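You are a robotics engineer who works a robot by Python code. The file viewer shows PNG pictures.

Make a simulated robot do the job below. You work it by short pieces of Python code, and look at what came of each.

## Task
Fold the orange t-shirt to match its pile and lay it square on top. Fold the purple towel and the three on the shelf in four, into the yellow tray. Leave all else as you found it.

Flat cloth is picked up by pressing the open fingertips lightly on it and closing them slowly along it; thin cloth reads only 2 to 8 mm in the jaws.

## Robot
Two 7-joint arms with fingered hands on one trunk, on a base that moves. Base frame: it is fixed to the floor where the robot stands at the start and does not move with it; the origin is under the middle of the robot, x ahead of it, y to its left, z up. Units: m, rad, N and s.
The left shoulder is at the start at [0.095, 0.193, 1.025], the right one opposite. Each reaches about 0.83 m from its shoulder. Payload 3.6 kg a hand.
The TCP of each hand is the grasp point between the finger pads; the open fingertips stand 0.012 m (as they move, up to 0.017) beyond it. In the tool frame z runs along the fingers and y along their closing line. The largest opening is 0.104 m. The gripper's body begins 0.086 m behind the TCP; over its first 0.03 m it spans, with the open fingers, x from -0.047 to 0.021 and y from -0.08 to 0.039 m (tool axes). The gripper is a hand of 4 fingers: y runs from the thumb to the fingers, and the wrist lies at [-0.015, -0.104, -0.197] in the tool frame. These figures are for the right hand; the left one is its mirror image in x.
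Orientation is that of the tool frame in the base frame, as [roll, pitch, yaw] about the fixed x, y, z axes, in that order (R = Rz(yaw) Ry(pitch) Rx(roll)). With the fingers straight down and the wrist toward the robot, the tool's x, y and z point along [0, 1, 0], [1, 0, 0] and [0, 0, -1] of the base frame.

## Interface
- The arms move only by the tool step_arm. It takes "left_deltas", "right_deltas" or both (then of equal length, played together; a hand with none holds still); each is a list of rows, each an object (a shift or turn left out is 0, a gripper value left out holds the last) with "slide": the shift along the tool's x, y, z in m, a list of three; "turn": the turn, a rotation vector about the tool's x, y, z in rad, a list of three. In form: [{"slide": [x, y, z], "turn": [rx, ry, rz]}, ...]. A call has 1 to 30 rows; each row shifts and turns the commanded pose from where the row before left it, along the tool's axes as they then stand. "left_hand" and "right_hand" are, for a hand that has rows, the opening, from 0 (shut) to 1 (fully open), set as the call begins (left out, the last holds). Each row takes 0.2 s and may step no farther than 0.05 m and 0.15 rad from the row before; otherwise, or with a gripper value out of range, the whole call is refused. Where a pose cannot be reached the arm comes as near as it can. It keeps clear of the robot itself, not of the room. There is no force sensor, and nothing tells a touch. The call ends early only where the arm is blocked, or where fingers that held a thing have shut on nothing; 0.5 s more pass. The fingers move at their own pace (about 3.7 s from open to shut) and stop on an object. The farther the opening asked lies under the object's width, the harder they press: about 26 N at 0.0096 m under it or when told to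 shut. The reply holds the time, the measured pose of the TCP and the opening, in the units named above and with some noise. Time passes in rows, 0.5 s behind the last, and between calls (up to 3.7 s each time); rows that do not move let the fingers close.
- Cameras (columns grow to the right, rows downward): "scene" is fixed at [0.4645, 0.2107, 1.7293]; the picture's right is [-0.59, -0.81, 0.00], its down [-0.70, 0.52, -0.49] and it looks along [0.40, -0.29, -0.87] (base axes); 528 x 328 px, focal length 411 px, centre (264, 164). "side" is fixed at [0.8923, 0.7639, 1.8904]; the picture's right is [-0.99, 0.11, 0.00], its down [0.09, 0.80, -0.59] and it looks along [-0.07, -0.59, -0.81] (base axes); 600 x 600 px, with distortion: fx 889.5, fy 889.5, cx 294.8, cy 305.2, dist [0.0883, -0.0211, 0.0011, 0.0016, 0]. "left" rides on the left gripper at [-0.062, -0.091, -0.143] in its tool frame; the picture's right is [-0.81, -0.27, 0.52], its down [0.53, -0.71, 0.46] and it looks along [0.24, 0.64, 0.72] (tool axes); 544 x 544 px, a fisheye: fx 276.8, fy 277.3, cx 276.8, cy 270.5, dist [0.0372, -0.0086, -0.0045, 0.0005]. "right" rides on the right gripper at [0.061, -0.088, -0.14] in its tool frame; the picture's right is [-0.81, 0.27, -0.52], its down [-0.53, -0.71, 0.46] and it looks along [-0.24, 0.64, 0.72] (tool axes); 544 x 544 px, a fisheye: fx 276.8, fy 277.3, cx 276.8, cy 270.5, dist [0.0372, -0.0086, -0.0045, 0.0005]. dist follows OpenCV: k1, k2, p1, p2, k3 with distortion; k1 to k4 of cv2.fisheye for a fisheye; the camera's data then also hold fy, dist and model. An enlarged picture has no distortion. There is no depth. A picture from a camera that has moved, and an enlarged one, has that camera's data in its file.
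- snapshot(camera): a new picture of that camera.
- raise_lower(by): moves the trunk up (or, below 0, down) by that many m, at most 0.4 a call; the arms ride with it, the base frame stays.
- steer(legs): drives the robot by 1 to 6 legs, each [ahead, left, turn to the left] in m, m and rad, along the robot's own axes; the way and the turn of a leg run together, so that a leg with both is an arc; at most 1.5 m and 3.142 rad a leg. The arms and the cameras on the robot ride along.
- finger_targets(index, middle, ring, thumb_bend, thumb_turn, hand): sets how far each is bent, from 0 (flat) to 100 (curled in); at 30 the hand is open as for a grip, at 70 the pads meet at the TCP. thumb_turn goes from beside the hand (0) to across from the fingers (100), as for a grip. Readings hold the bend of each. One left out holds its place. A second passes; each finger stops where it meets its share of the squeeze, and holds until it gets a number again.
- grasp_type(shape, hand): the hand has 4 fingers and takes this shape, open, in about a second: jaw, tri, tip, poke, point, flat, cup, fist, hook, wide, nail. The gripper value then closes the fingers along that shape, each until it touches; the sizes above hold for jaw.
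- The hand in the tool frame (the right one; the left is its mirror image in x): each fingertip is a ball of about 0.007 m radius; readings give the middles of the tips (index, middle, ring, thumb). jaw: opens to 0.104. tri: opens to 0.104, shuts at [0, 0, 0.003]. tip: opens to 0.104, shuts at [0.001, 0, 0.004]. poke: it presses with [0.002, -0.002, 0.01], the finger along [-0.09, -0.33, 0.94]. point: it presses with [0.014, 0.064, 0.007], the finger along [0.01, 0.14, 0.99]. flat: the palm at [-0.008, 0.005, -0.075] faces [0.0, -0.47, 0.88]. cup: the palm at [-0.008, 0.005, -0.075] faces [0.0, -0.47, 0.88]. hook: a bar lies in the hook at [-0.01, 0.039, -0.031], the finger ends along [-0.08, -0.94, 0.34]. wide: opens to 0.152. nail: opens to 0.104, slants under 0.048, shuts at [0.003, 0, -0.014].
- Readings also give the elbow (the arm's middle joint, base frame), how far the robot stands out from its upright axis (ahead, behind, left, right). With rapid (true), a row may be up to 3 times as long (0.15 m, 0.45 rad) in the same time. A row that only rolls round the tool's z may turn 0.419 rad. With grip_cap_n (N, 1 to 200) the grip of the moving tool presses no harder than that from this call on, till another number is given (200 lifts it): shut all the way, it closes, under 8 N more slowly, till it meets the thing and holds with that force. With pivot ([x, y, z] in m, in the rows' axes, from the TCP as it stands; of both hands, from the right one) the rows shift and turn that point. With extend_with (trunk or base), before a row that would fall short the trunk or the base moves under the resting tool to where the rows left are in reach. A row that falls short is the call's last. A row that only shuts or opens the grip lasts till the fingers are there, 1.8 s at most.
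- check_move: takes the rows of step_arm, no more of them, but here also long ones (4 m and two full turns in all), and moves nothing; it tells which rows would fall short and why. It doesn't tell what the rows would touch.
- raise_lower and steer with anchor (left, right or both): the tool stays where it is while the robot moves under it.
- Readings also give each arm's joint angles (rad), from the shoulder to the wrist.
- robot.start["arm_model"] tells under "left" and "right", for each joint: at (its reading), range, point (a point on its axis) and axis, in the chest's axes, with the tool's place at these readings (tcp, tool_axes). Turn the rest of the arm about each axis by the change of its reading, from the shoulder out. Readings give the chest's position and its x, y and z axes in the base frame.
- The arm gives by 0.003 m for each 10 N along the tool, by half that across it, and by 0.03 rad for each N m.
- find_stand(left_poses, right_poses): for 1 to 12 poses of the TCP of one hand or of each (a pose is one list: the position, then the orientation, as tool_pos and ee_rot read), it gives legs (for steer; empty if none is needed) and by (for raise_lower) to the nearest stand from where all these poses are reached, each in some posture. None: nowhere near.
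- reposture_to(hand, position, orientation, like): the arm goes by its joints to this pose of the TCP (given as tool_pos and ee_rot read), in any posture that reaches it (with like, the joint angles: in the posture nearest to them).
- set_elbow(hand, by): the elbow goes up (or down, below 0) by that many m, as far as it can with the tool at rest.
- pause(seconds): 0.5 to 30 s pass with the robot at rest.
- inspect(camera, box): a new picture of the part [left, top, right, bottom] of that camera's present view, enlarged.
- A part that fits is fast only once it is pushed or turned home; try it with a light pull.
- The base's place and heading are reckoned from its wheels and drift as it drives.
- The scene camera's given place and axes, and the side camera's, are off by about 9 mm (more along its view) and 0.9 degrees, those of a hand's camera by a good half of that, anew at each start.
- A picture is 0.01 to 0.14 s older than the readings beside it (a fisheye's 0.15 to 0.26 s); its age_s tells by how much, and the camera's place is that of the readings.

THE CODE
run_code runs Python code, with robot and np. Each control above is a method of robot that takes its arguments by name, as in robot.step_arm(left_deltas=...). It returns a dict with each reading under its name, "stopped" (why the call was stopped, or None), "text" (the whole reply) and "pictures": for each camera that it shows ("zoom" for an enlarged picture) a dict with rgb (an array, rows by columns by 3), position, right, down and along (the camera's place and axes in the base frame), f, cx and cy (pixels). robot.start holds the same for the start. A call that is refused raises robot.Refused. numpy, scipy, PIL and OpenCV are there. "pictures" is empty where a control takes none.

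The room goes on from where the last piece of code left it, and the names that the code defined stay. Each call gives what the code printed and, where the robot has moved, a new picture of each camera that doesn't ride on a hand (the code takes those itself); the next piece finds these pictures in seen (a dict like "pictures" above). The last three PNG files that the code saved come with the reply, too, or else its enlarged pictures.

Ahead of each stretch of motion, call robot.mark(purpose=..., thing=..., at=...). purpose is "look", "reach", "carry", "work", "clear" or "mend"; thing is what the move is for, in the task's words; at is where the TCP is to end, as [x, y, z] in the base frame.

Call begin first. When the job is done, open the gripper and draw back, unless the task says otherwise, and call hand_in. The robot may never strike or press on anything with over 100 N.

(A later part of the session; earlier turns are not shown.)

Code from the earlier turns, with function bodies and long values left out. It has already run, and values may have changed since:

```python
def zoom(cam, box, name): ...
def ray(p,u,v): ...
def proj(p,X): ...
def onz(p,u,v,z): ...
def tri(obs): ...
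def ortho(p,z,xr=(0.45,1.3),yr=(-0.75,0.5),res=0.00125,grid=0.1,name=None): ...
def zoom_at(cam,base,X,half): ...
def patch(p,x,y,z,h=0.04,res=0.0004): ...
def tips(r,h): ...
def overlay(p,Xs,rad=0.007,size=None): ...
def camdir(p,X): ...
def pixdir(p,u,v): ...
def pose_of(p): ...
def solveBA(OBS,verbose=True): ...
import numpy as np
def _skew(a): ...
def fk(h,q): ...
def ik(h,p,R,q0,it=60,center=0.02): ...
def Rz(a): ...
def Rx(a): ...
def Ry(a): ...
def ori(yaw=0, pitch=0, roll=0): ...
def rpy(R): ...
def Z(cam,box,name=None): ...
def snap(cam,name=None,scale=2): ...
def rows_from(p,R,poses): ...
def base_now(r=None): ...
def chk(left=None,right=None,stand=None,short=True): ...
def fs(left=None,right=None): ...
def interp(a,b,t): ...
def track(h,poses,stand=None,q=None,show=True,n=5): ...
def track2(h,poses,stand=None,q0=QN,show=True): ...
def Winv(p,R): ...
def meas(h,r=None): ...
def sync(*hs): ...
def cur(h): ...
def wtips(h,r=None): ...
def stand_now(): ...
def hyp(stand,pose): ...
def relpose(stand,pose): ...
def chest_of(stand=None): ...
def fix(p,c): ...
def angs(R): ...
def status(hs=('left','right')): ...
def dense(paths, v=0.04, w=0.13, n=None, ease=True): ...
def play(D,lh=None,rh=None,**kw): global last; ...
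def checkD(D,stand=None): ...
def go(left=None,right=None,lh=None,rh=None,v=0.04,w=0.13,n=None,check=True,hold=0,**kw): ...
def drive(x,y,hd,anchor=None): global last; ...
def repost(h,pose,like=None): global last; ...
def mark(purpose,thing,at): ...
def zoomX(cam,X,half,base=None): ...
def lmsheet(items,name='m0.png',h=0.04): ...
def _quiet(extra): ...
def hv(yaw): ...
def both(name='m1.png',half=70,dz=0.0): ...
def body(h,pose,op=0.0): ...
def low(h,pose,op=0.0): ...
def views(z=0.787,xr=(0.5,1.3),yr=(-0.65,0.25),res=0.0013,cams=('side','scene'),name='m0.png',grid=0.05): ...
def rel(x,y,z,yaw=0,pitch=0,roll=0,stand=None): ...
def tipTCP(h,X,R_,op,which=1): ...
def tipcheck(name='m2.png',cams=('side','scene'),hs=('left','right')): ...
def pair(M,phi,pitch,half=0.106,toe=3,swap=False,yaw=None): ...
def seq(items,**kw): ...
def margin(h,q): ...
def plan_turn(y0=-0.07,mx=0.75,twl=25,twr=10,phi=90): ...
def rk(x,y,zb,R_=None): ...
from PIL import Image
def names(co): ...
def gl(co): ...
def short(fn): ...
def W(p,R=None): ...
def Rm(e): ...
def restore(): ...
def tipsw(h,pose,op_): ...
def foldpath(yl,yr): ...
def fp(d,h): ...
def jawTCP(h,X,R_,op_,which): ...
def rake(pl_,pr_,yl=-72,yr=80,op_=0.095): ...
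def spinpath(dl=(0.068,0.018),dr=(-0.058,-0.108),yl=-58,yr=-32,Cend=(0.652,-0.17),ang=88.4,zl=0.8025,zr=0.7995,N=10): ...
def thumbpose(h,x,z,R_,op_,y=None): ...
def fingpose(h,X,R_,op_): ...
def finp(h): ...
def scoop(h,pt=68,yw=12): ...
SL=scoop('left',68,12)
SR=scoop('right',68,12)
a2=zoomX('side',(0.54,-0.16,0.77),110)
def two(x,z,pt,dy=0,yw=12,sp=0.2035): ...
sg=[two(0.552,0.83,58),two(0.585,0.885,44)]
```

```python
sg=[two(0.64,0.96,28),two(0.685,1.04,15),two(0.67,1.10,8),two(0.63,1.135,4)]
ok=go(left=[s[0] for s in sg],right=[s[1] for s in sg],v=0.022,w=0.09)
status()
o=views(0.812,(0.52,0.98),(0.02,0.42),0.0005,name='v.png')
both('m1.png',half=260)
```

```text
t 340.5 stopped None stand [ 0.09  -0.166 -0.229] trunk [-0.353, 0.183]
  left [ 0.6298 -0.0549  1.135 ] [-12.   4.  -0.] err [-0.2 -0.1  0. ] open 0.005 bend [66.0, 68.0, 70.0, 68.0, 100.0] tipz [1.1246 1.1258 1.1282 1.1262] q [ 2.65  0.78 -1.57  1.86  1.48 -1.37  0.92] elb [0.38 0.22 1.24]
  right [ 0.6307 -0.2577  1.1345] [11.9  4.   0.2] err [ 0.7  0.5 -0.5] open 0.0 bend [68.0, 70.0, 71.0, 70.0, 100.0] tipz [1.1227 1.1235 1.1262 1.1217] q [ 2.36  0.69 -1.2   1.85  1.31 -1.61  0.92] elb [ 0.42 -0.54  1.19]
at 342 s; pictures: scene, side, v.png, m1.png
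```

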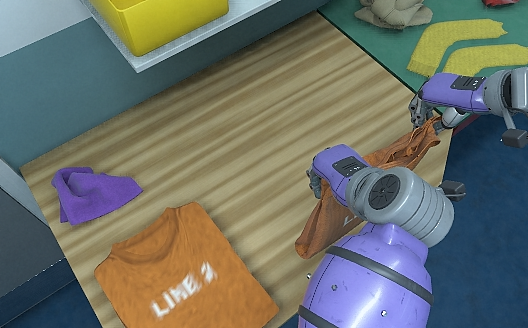

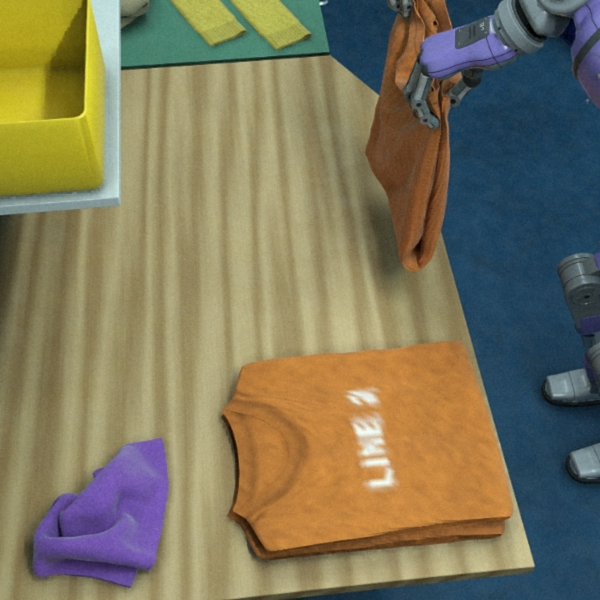

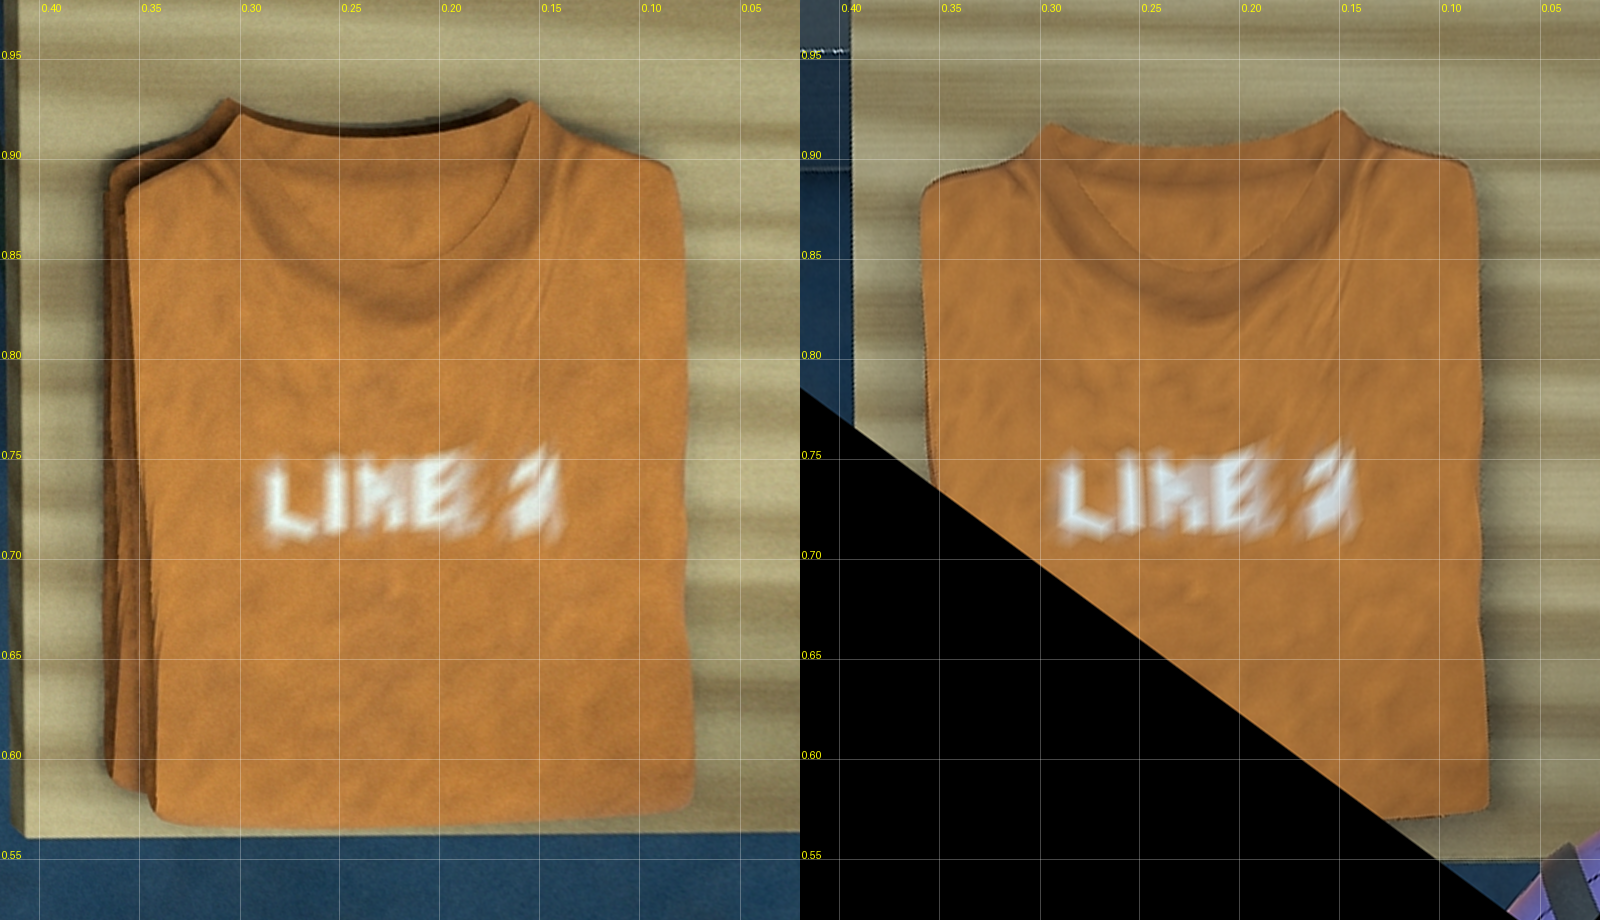

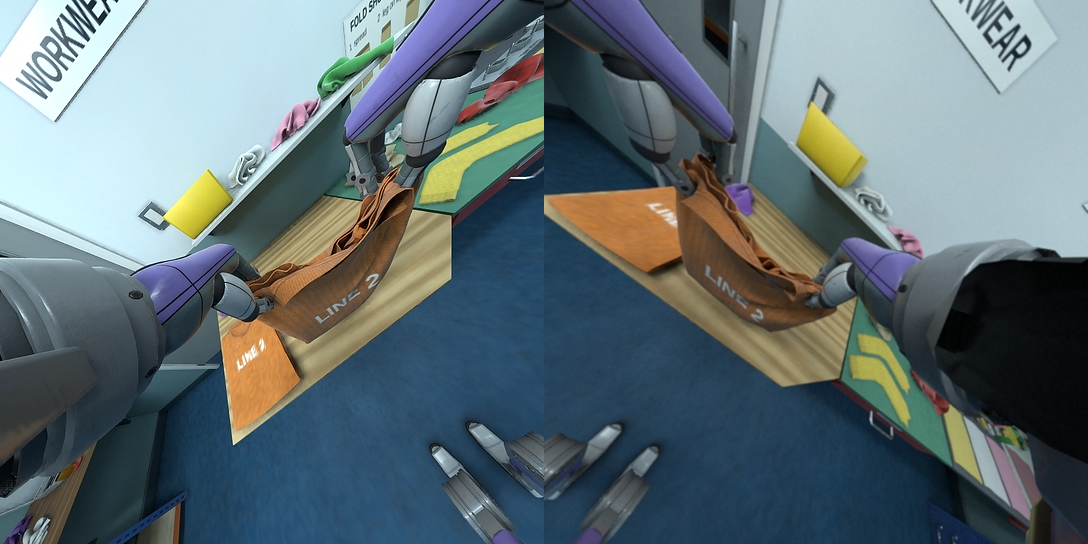

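```python
a2=zoomX('side',(0.63,-0.16,0.86),100); b2=zoomX('scene',(0.63,-0.10,0.87),60)
cL=zoomX('left',(0.63,-0.16,0.87),80); cR=zoomX('right',(0.63,-0.16,0.87),80)
im=Image.new('RGB',(1200,1144)); im.paste(Image.fromarray(a2['rgb']),(0,0)); im.paste(Image.fromarray(b2['rgb']),(600,0)); im.paste(Image.fromarray(cL['rgb']),(0,600)); im.paste(Image.fromarray(cR['rgb']),(600,600)); im.save('za.png')
shL=zoomX('left',(1.13,-0.45,1.2),95); shR=zoomX('right',(1.13,-0.25,1.2),85)
Image.fromarray(shL['rgb']).resize((1088,1088),Image.LANCZOS).save('zb.png'); Image.fromarray(shR['rgb']).resize((1088,1088),Image.LANCZOS).save('zc.png')
```

```text
at 343 s; pictures: za.png, zb.png, zc.png
```

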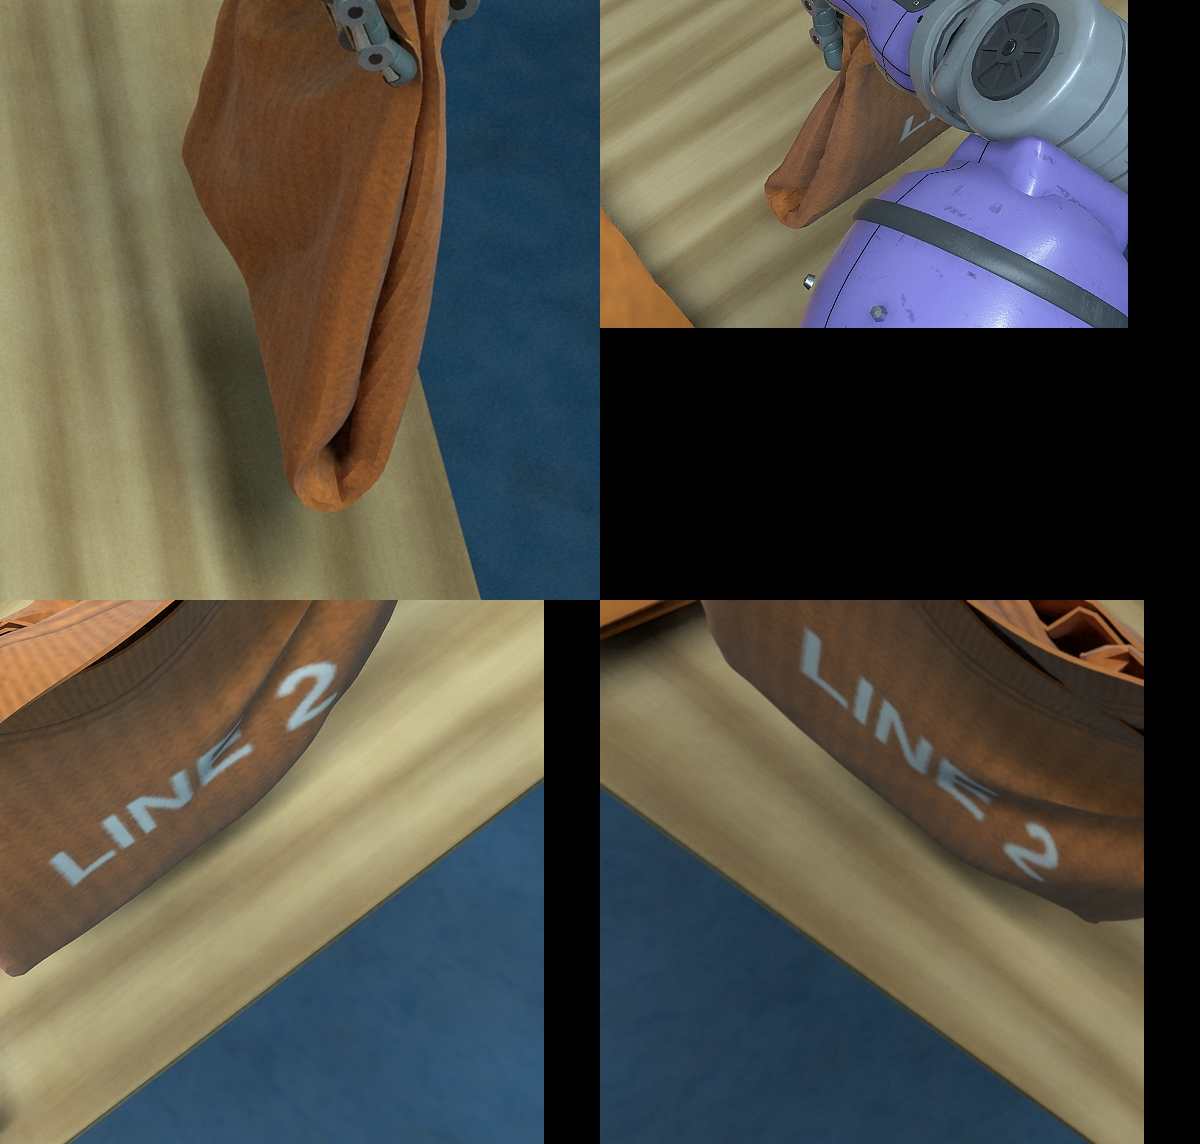

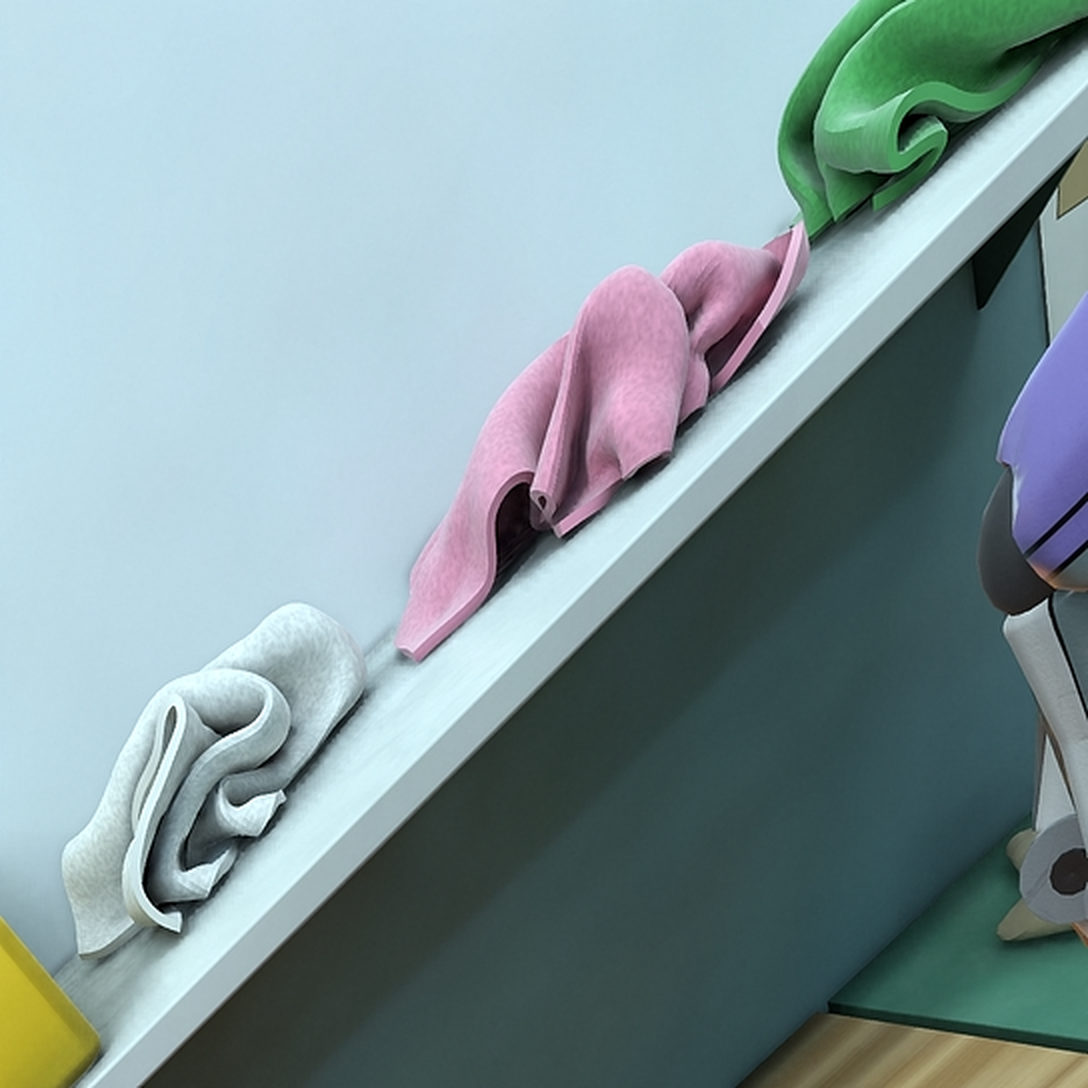

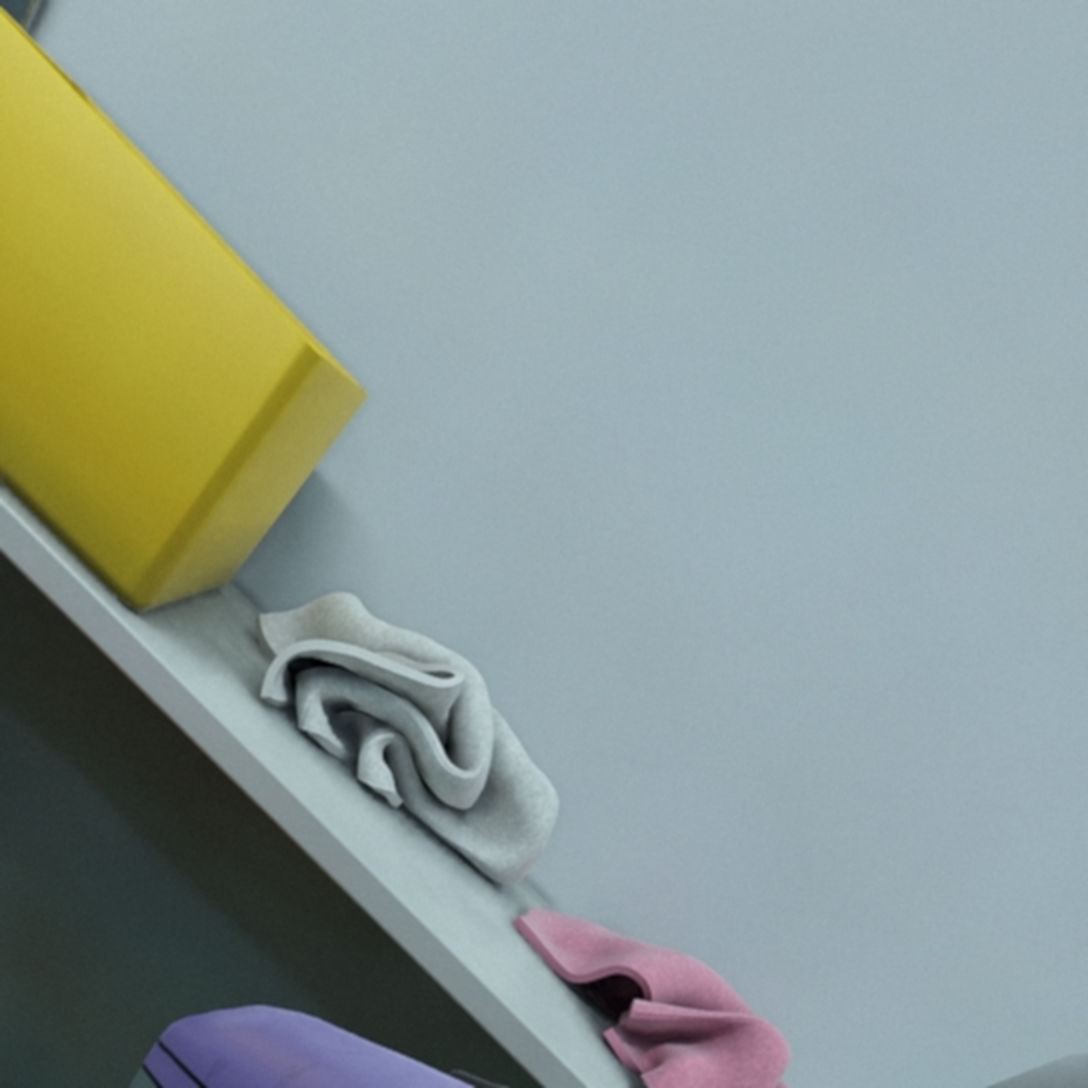

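```python
print('bottom left',tri([(a2,325,508),(b2,180,212)]))
for z in (0.83,0.84,0.85,0.86): print('bottom right',np.round(onz(a2,184,152,z),3))
ANG=2.3
def onpile(x,z,pt,yw=12,sp=0.2035,dy=0.0045):
    yc=0.207+(x-0.572)*np.tan(np.radians(ANG))+dy
    e=np.array([-np.sin(np.radians(ANG)),np.cos(np.radians(ANG)),0])
    c=np.array([x,yc,z])
    return (c+e*sp/2,ori(-yw+ANG,pt)),(c-e*sp/2,ori(yw+ANG,pt))
lay=[onpile(0.575,1.125,0),onpile(0.58,1.095,-2),onpile(0.625,1.045,-8),onpile(0.70,0.975,-15),onpile(0.78,0.905,-22),onpile(0.835,0.862,-28),onpile(0.858,0.842,-30)]
for sx in (0.17,0.20,0.23):
    print(sx,chk(left=[s[0] for s in lay],right=[s[1] for s in lay],stand=(sx,0.205,2.3))[:420])
```

```text
bottom left (array([ 0.64273094, -0.02436037,  0.85963809]), [0.00016864069817817165, 0.00016864069817842614])
bottom right [ 0.669 -0.304  0.83 ]
bottom right [ 0.671 -0.294  0.84 ]
bottom right [ 0.673 -0.284  0.85 ]
bottom right [ 0.675 -0.274  0.86 ]
0.17 left hand would fall short: row 7 (row 7: the arm is stretched; short by 0.025 m and 0.035 rad; the last pose is in reach with the trunk moved by -0.15 m) | right hand would fall short: row 7 (row 7: the arm is stretched; short by 0.021 m and 0.017 rad; the last pose is in reach with the trunk moved by -0.15 m)
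0.2 every row is in reach
0.23 left hand would fall short: row 1 (row 1: the arm would meet the robot's body; short by 0.011 m and 0.0 rad; another posture of the arm reaches the last pose)
at 343 s; pictures: scene, side
```

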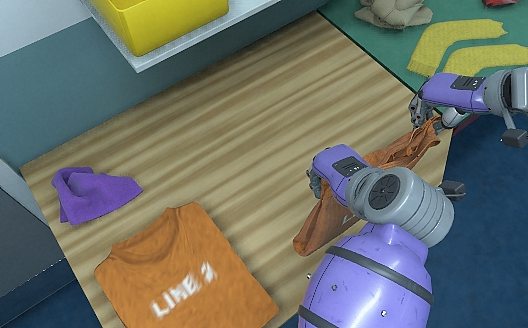

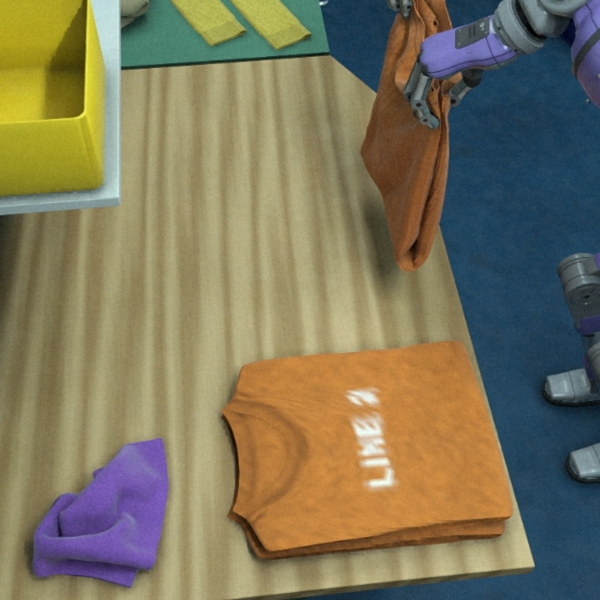

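```python
mark('carry','orange t-shirt',(0.855,0.325,0.84))
drive(0.198,0.205,2.3)
sg=[onpile(0.66,1.13,2),onpile(0.59,1.118,-2),onpile(0.572,1.108,-3)]
ok=go(left=[s[0] for s in sg],right=[s[1] for s in sg],v=0.016,hold=3)
status()
both('m1.png',half=260)
a2=zoomX('side',(0.60,0.22,0.88),150); Image.fromarray(a2['rgb']).resize((900,900),Image.LANCZOS).save('za.png')
```

```text
t 349.9 stopped None stand [0.195 0.204 2.464] trunk [-0.353, 0.183]
  left [0.5675 0.3128 1.1079] [-9.5 -3.   0.1] err [-0.4 -0.4 -0.1] open 0.005 bend [66.0, 68.0, 70.0, 68.0, 100.0] tipz [1.0961 1.0975 1.1005 1.0998] q [ 2.64  0.84 -1.33  2.34  1.68 -1.62  1.32] elb [0.45 0.62 1.24]
  right [0.5761 0.1095 1.1079] [14.4 -3.  -0. ] err [ 0.  -0.3 -0.1] open 0.0 bend [68.0, 70.0, 71.0, 70.0, 100.0] tipz [1.0957 1.097  1.1    1.0964] q [ 2.42  0.86 -1.07  2.35  1.65 -1.78  1.29] elb [ 0.5 -0.2  1.2]
at 350 s; pictures: scene, side, m1.png, za.png
```

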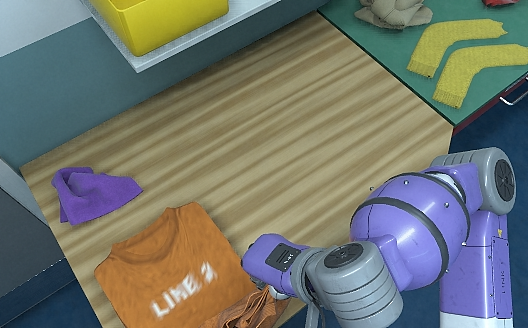

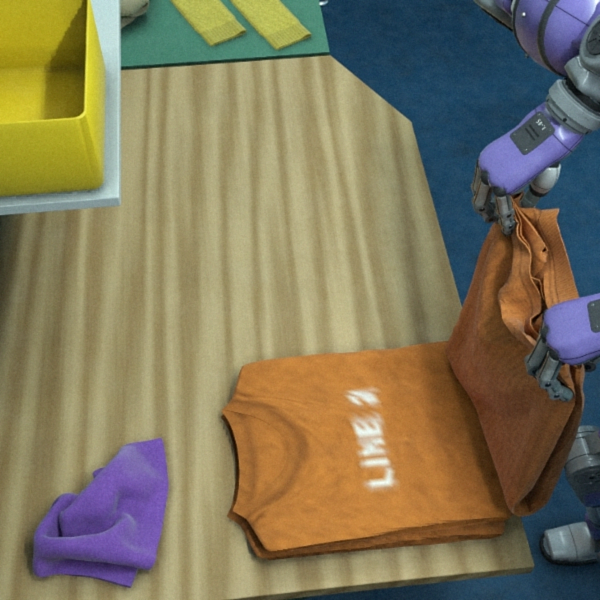

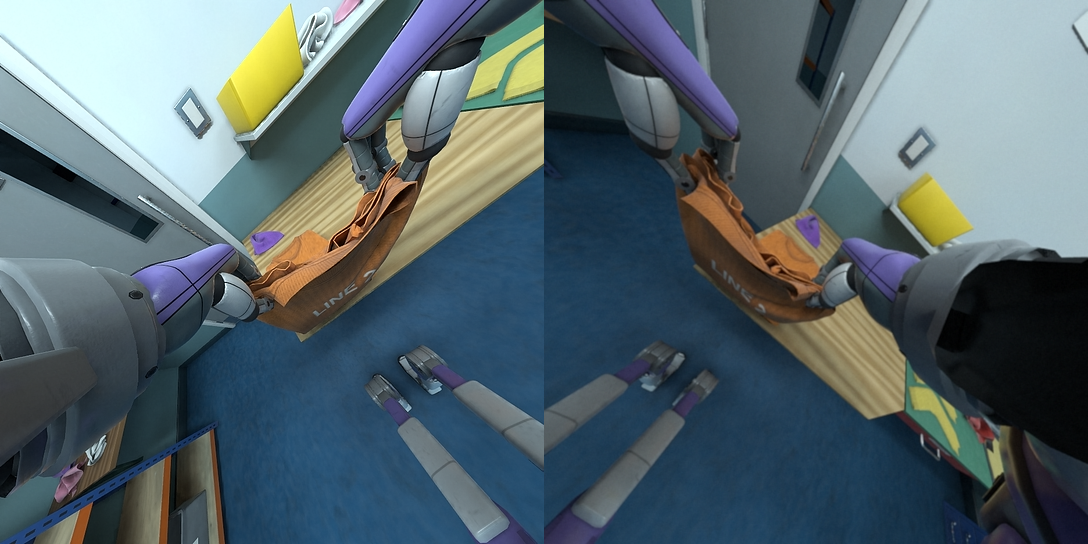

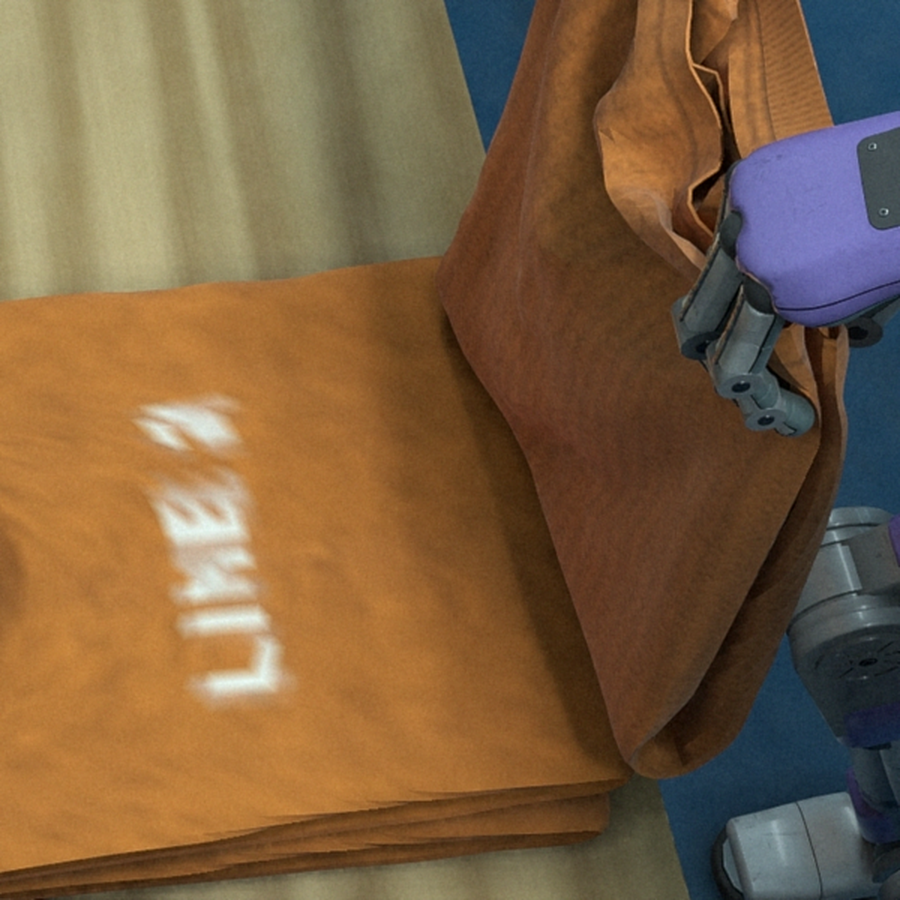

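```python
for z in (0.825,0.83,0.835): print(np.round(onz(a2,660/1.5,776/1.5,z),3),np.round(onz(a2,440/1.5,285/1.5,z+0.01),3))
tipcheck()
```

```text
[0.564 0.348 0.825] [0.608 0.104 0.835]
[0.565 0.35  0.83 ] [0.61  0.107 0.84 ]
[0.567 0.352 0.835] [0.611 0.11  0.845]
at 350 s; pictures: m2.png
```

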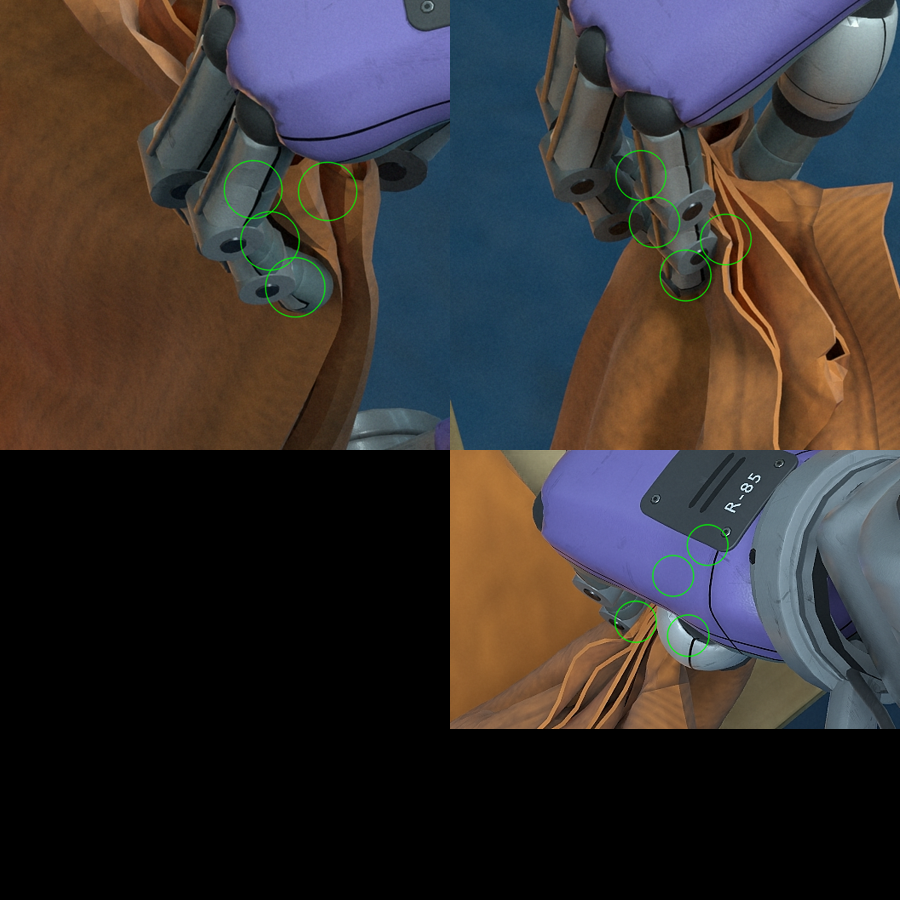

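```python
def onp2(x,z,pt,dy,tw):
    l_,r_=onpile(x,z,pt,dy=dy)
    return (l_[0]+[tw,0,0],l_[1]),(r_[0]-[tw,0,0],r_[1])
sg=[onp2(0.574,1.10,-3,-0.003,0.006),onp2(0.578,1.082,-4,-0.004,0.007),onp2(0.605,1.056,-6,-0.004,0.006),onp2(0.66,1.006,-11,-0.002,0.004),onp2(0.74,0.937,-18,0.001,0.002)]
ok=go(left=[s[0] for s in sg[:2]],right=[s[1] for s in sg[:2]],v=0.008)
ok=go(left=[s[0] for s in sg[2:]],right=[s[1] for s in sg[2:]],v=0.018)
status()
o=views(0.82,(0.52,0.98),(0.02,0.42),0.0005,name='v.png')
both('m1.png',half=260)
```

```text
t 355.7 stopped None stand [0.195 0.204 2.464] trunk [-0.353, 0.183]
  left [0.7376 0.3162 0.9369] [ -9.8 -17.8   0.1] err [-0.3 -0.2 -0.1] open 0.0049 bend [67.0, 68.0, 70.0, 68.0, 100.0] tipz [0.9223 0.9242 0.9287 0.9303] q [ 2.24  0.62 -1.62  1.69  1.41 -1.36  0.88] elb [0.53 0.57 1.15]
  right [0.7413 0.1122 0.9378] [ 14.5 -17.7   0.1] err [-0.8 -0.9  0.8] open 0.0 bend [69.0, 70.0, 71.0, 70.0, 100.0] tipz [0.9248 0.9261 0.9297 0.9297] q [ 2.04  0.69 -1.35  1.74  1.29 -1.52  0.82] elb [ 0.55 -0.15  1.11]
at 356 s; pictures: scene, side, v.png, m1.png
```

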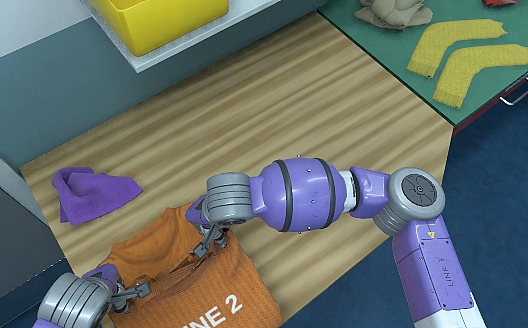

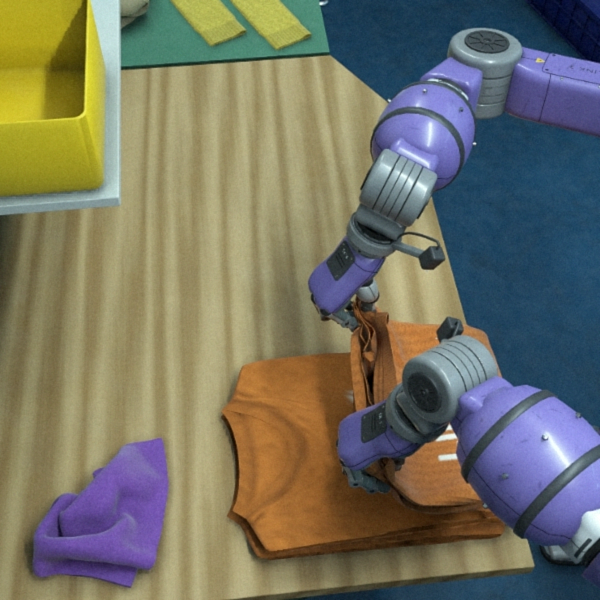

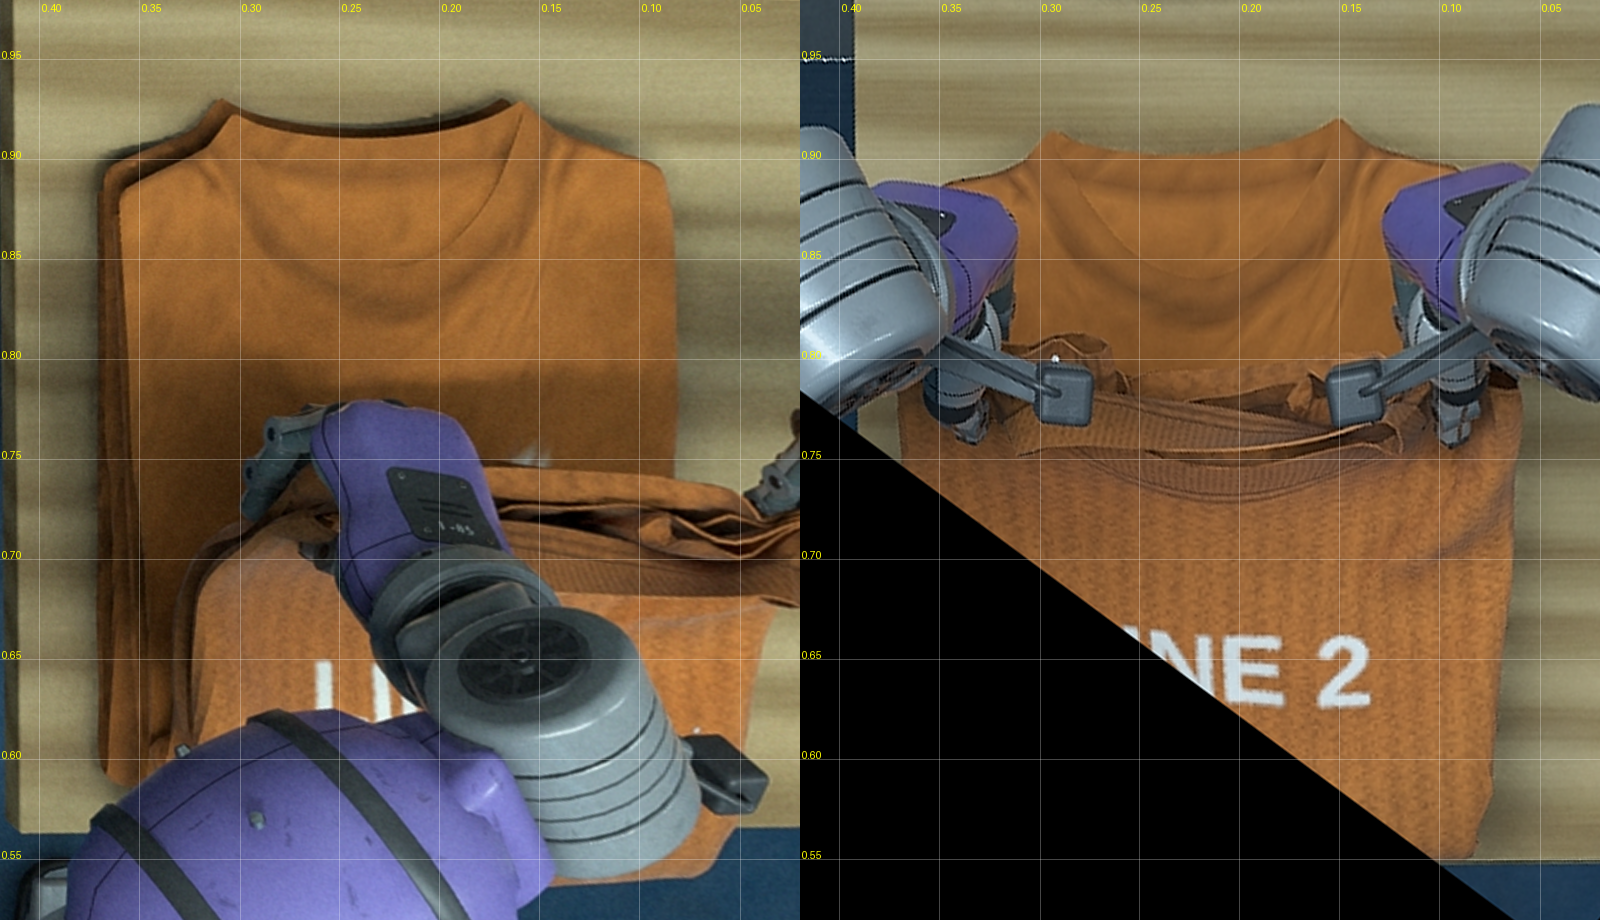

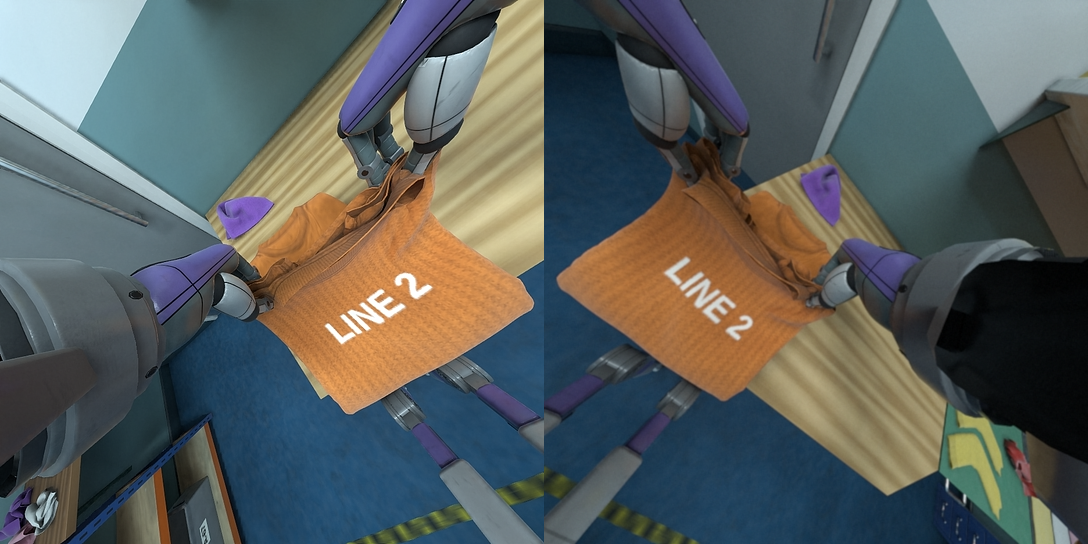

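```python
cL=snap('left'); cR=snap('right')
o1=ortho(cL,0.822,(0.48,0.95),(0.02,0.42),0.0005,0.05); o2=ortho(cR,0.822,(0.48,0.95),(0.02,0.42),0.0005,0.05)
print(type(o1))
def sbs(ims,name):
    ims=[i if isinstance(i,Image.Image) else Image.fromarray(i) for i in ims]
    im=Image.new('RGB',(sum(i.width for i in ims),max(i.height for i in ims))); x=0
    for i in ims: im.paste(i,(x,0)); x+=i.width
    im.save(name)
sbs([o1,o2],'v.png')
```

```text
<class 'numpy.ndarray'>
at 356 s; pictures: v.png
```

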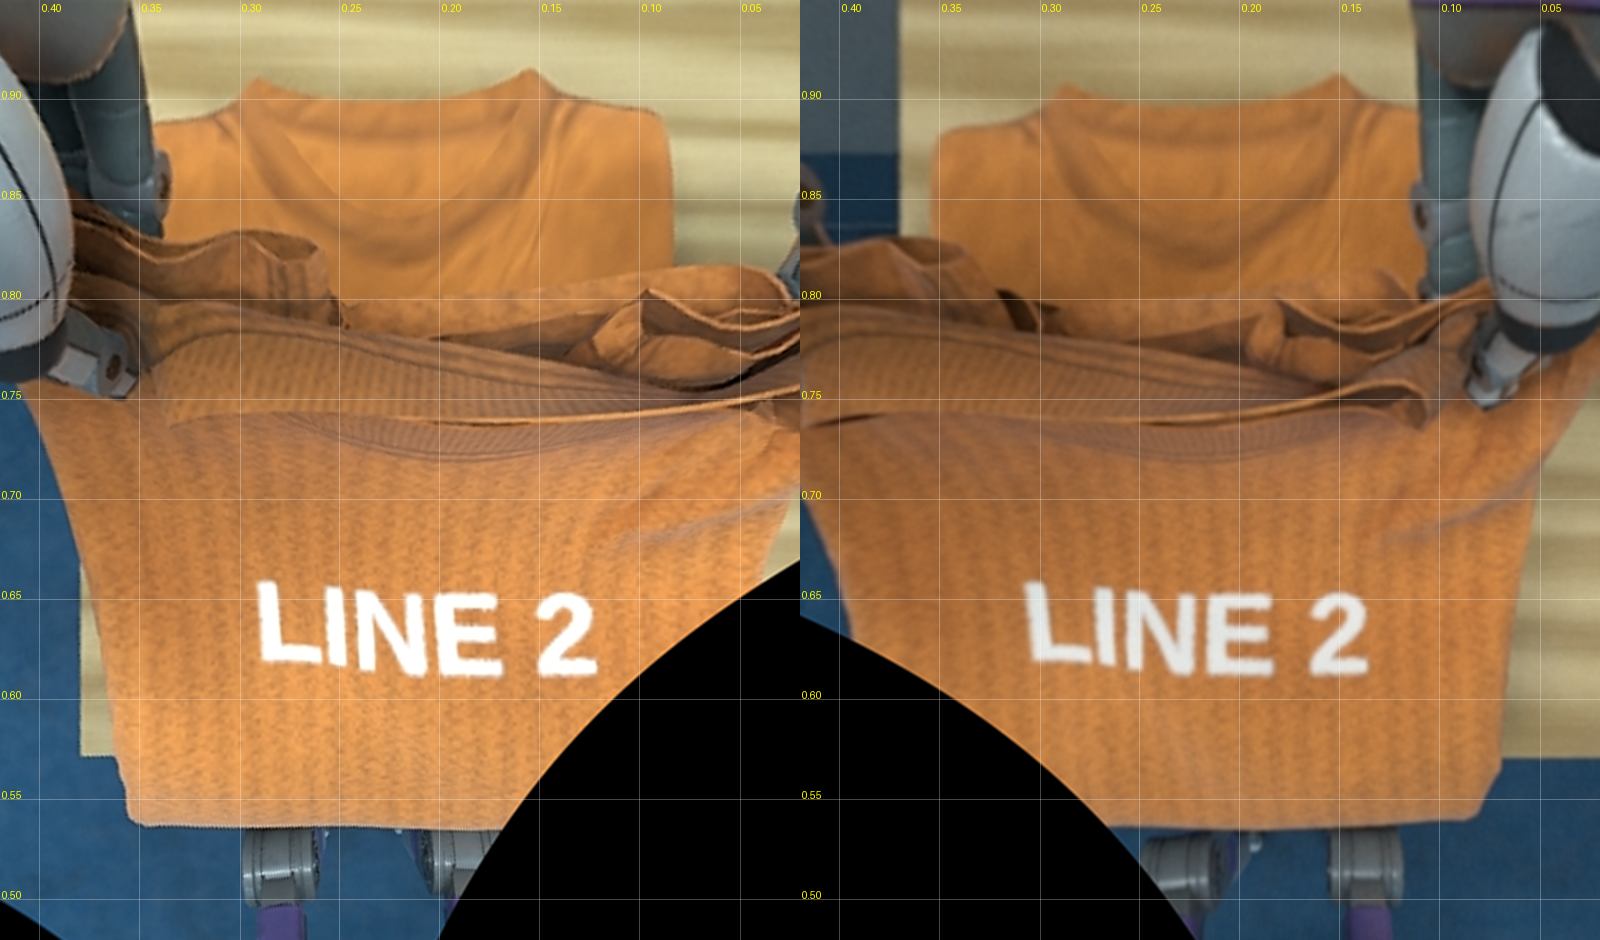

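```python
sg=[onp2(0.795,0.905,-23,0.0,0.0),onp2(0.828,0.872,-27,0.002,0.0),onp2(0.842,0.848,-29,0.003,0.0)]
ok=go(left=[s[0] for s in sg],right=[s[1] for s in sg],v=0.013)
status()
def handortho(z,xr,yr,res=0.0005,name='v2.png'):
    global cL,cR
    cL=snap('left'); cR=snap('right')
    sbs([ortho(cL,z,xr,yr,res,0.05),ortho(cR,z,xr,yr,res,0.05)],name)
o=views(0.825,(0.52,0.98),(0.02,0.42),0.0005,name='v.png')
both('m1.png',half=260)
```

```text
t 359.2 stopped None stand [0.195 0.204 2.464] trunk [-0.353, 0.183]
  left [0.8376 0.3224 0.8489] [ -9.5 -28.9   0.1] err [-0.3 -0.1  0.9] open 0.0049 bend [66.0, 68.0, 70.0, 68.0, 100.0] tipz [0.8325 0.8347 0.8396 0.8434] q [ 2.06  0.18 -1.63  0.7   1.54 -1.35  0.31] elb [0.58 0.44 1.1 ]
  right [0.8454 0.1189 0.8495] [ 14.5 -28.8   0.3] err [-0.7 -0.3  1.5] open 0.0 bend [69.0, 71.0, 71.0, 70.0, 100.0] tipz [0.8361 0.8374 0.8413 0.844 ] q [ 1.98  0.26 -1.4   0.77  1.34 -1.43  0.3 ] elb [ 0.59 -0.02  1.08]
at 359 s; pictures: scene, side, v.png, m1.png
```

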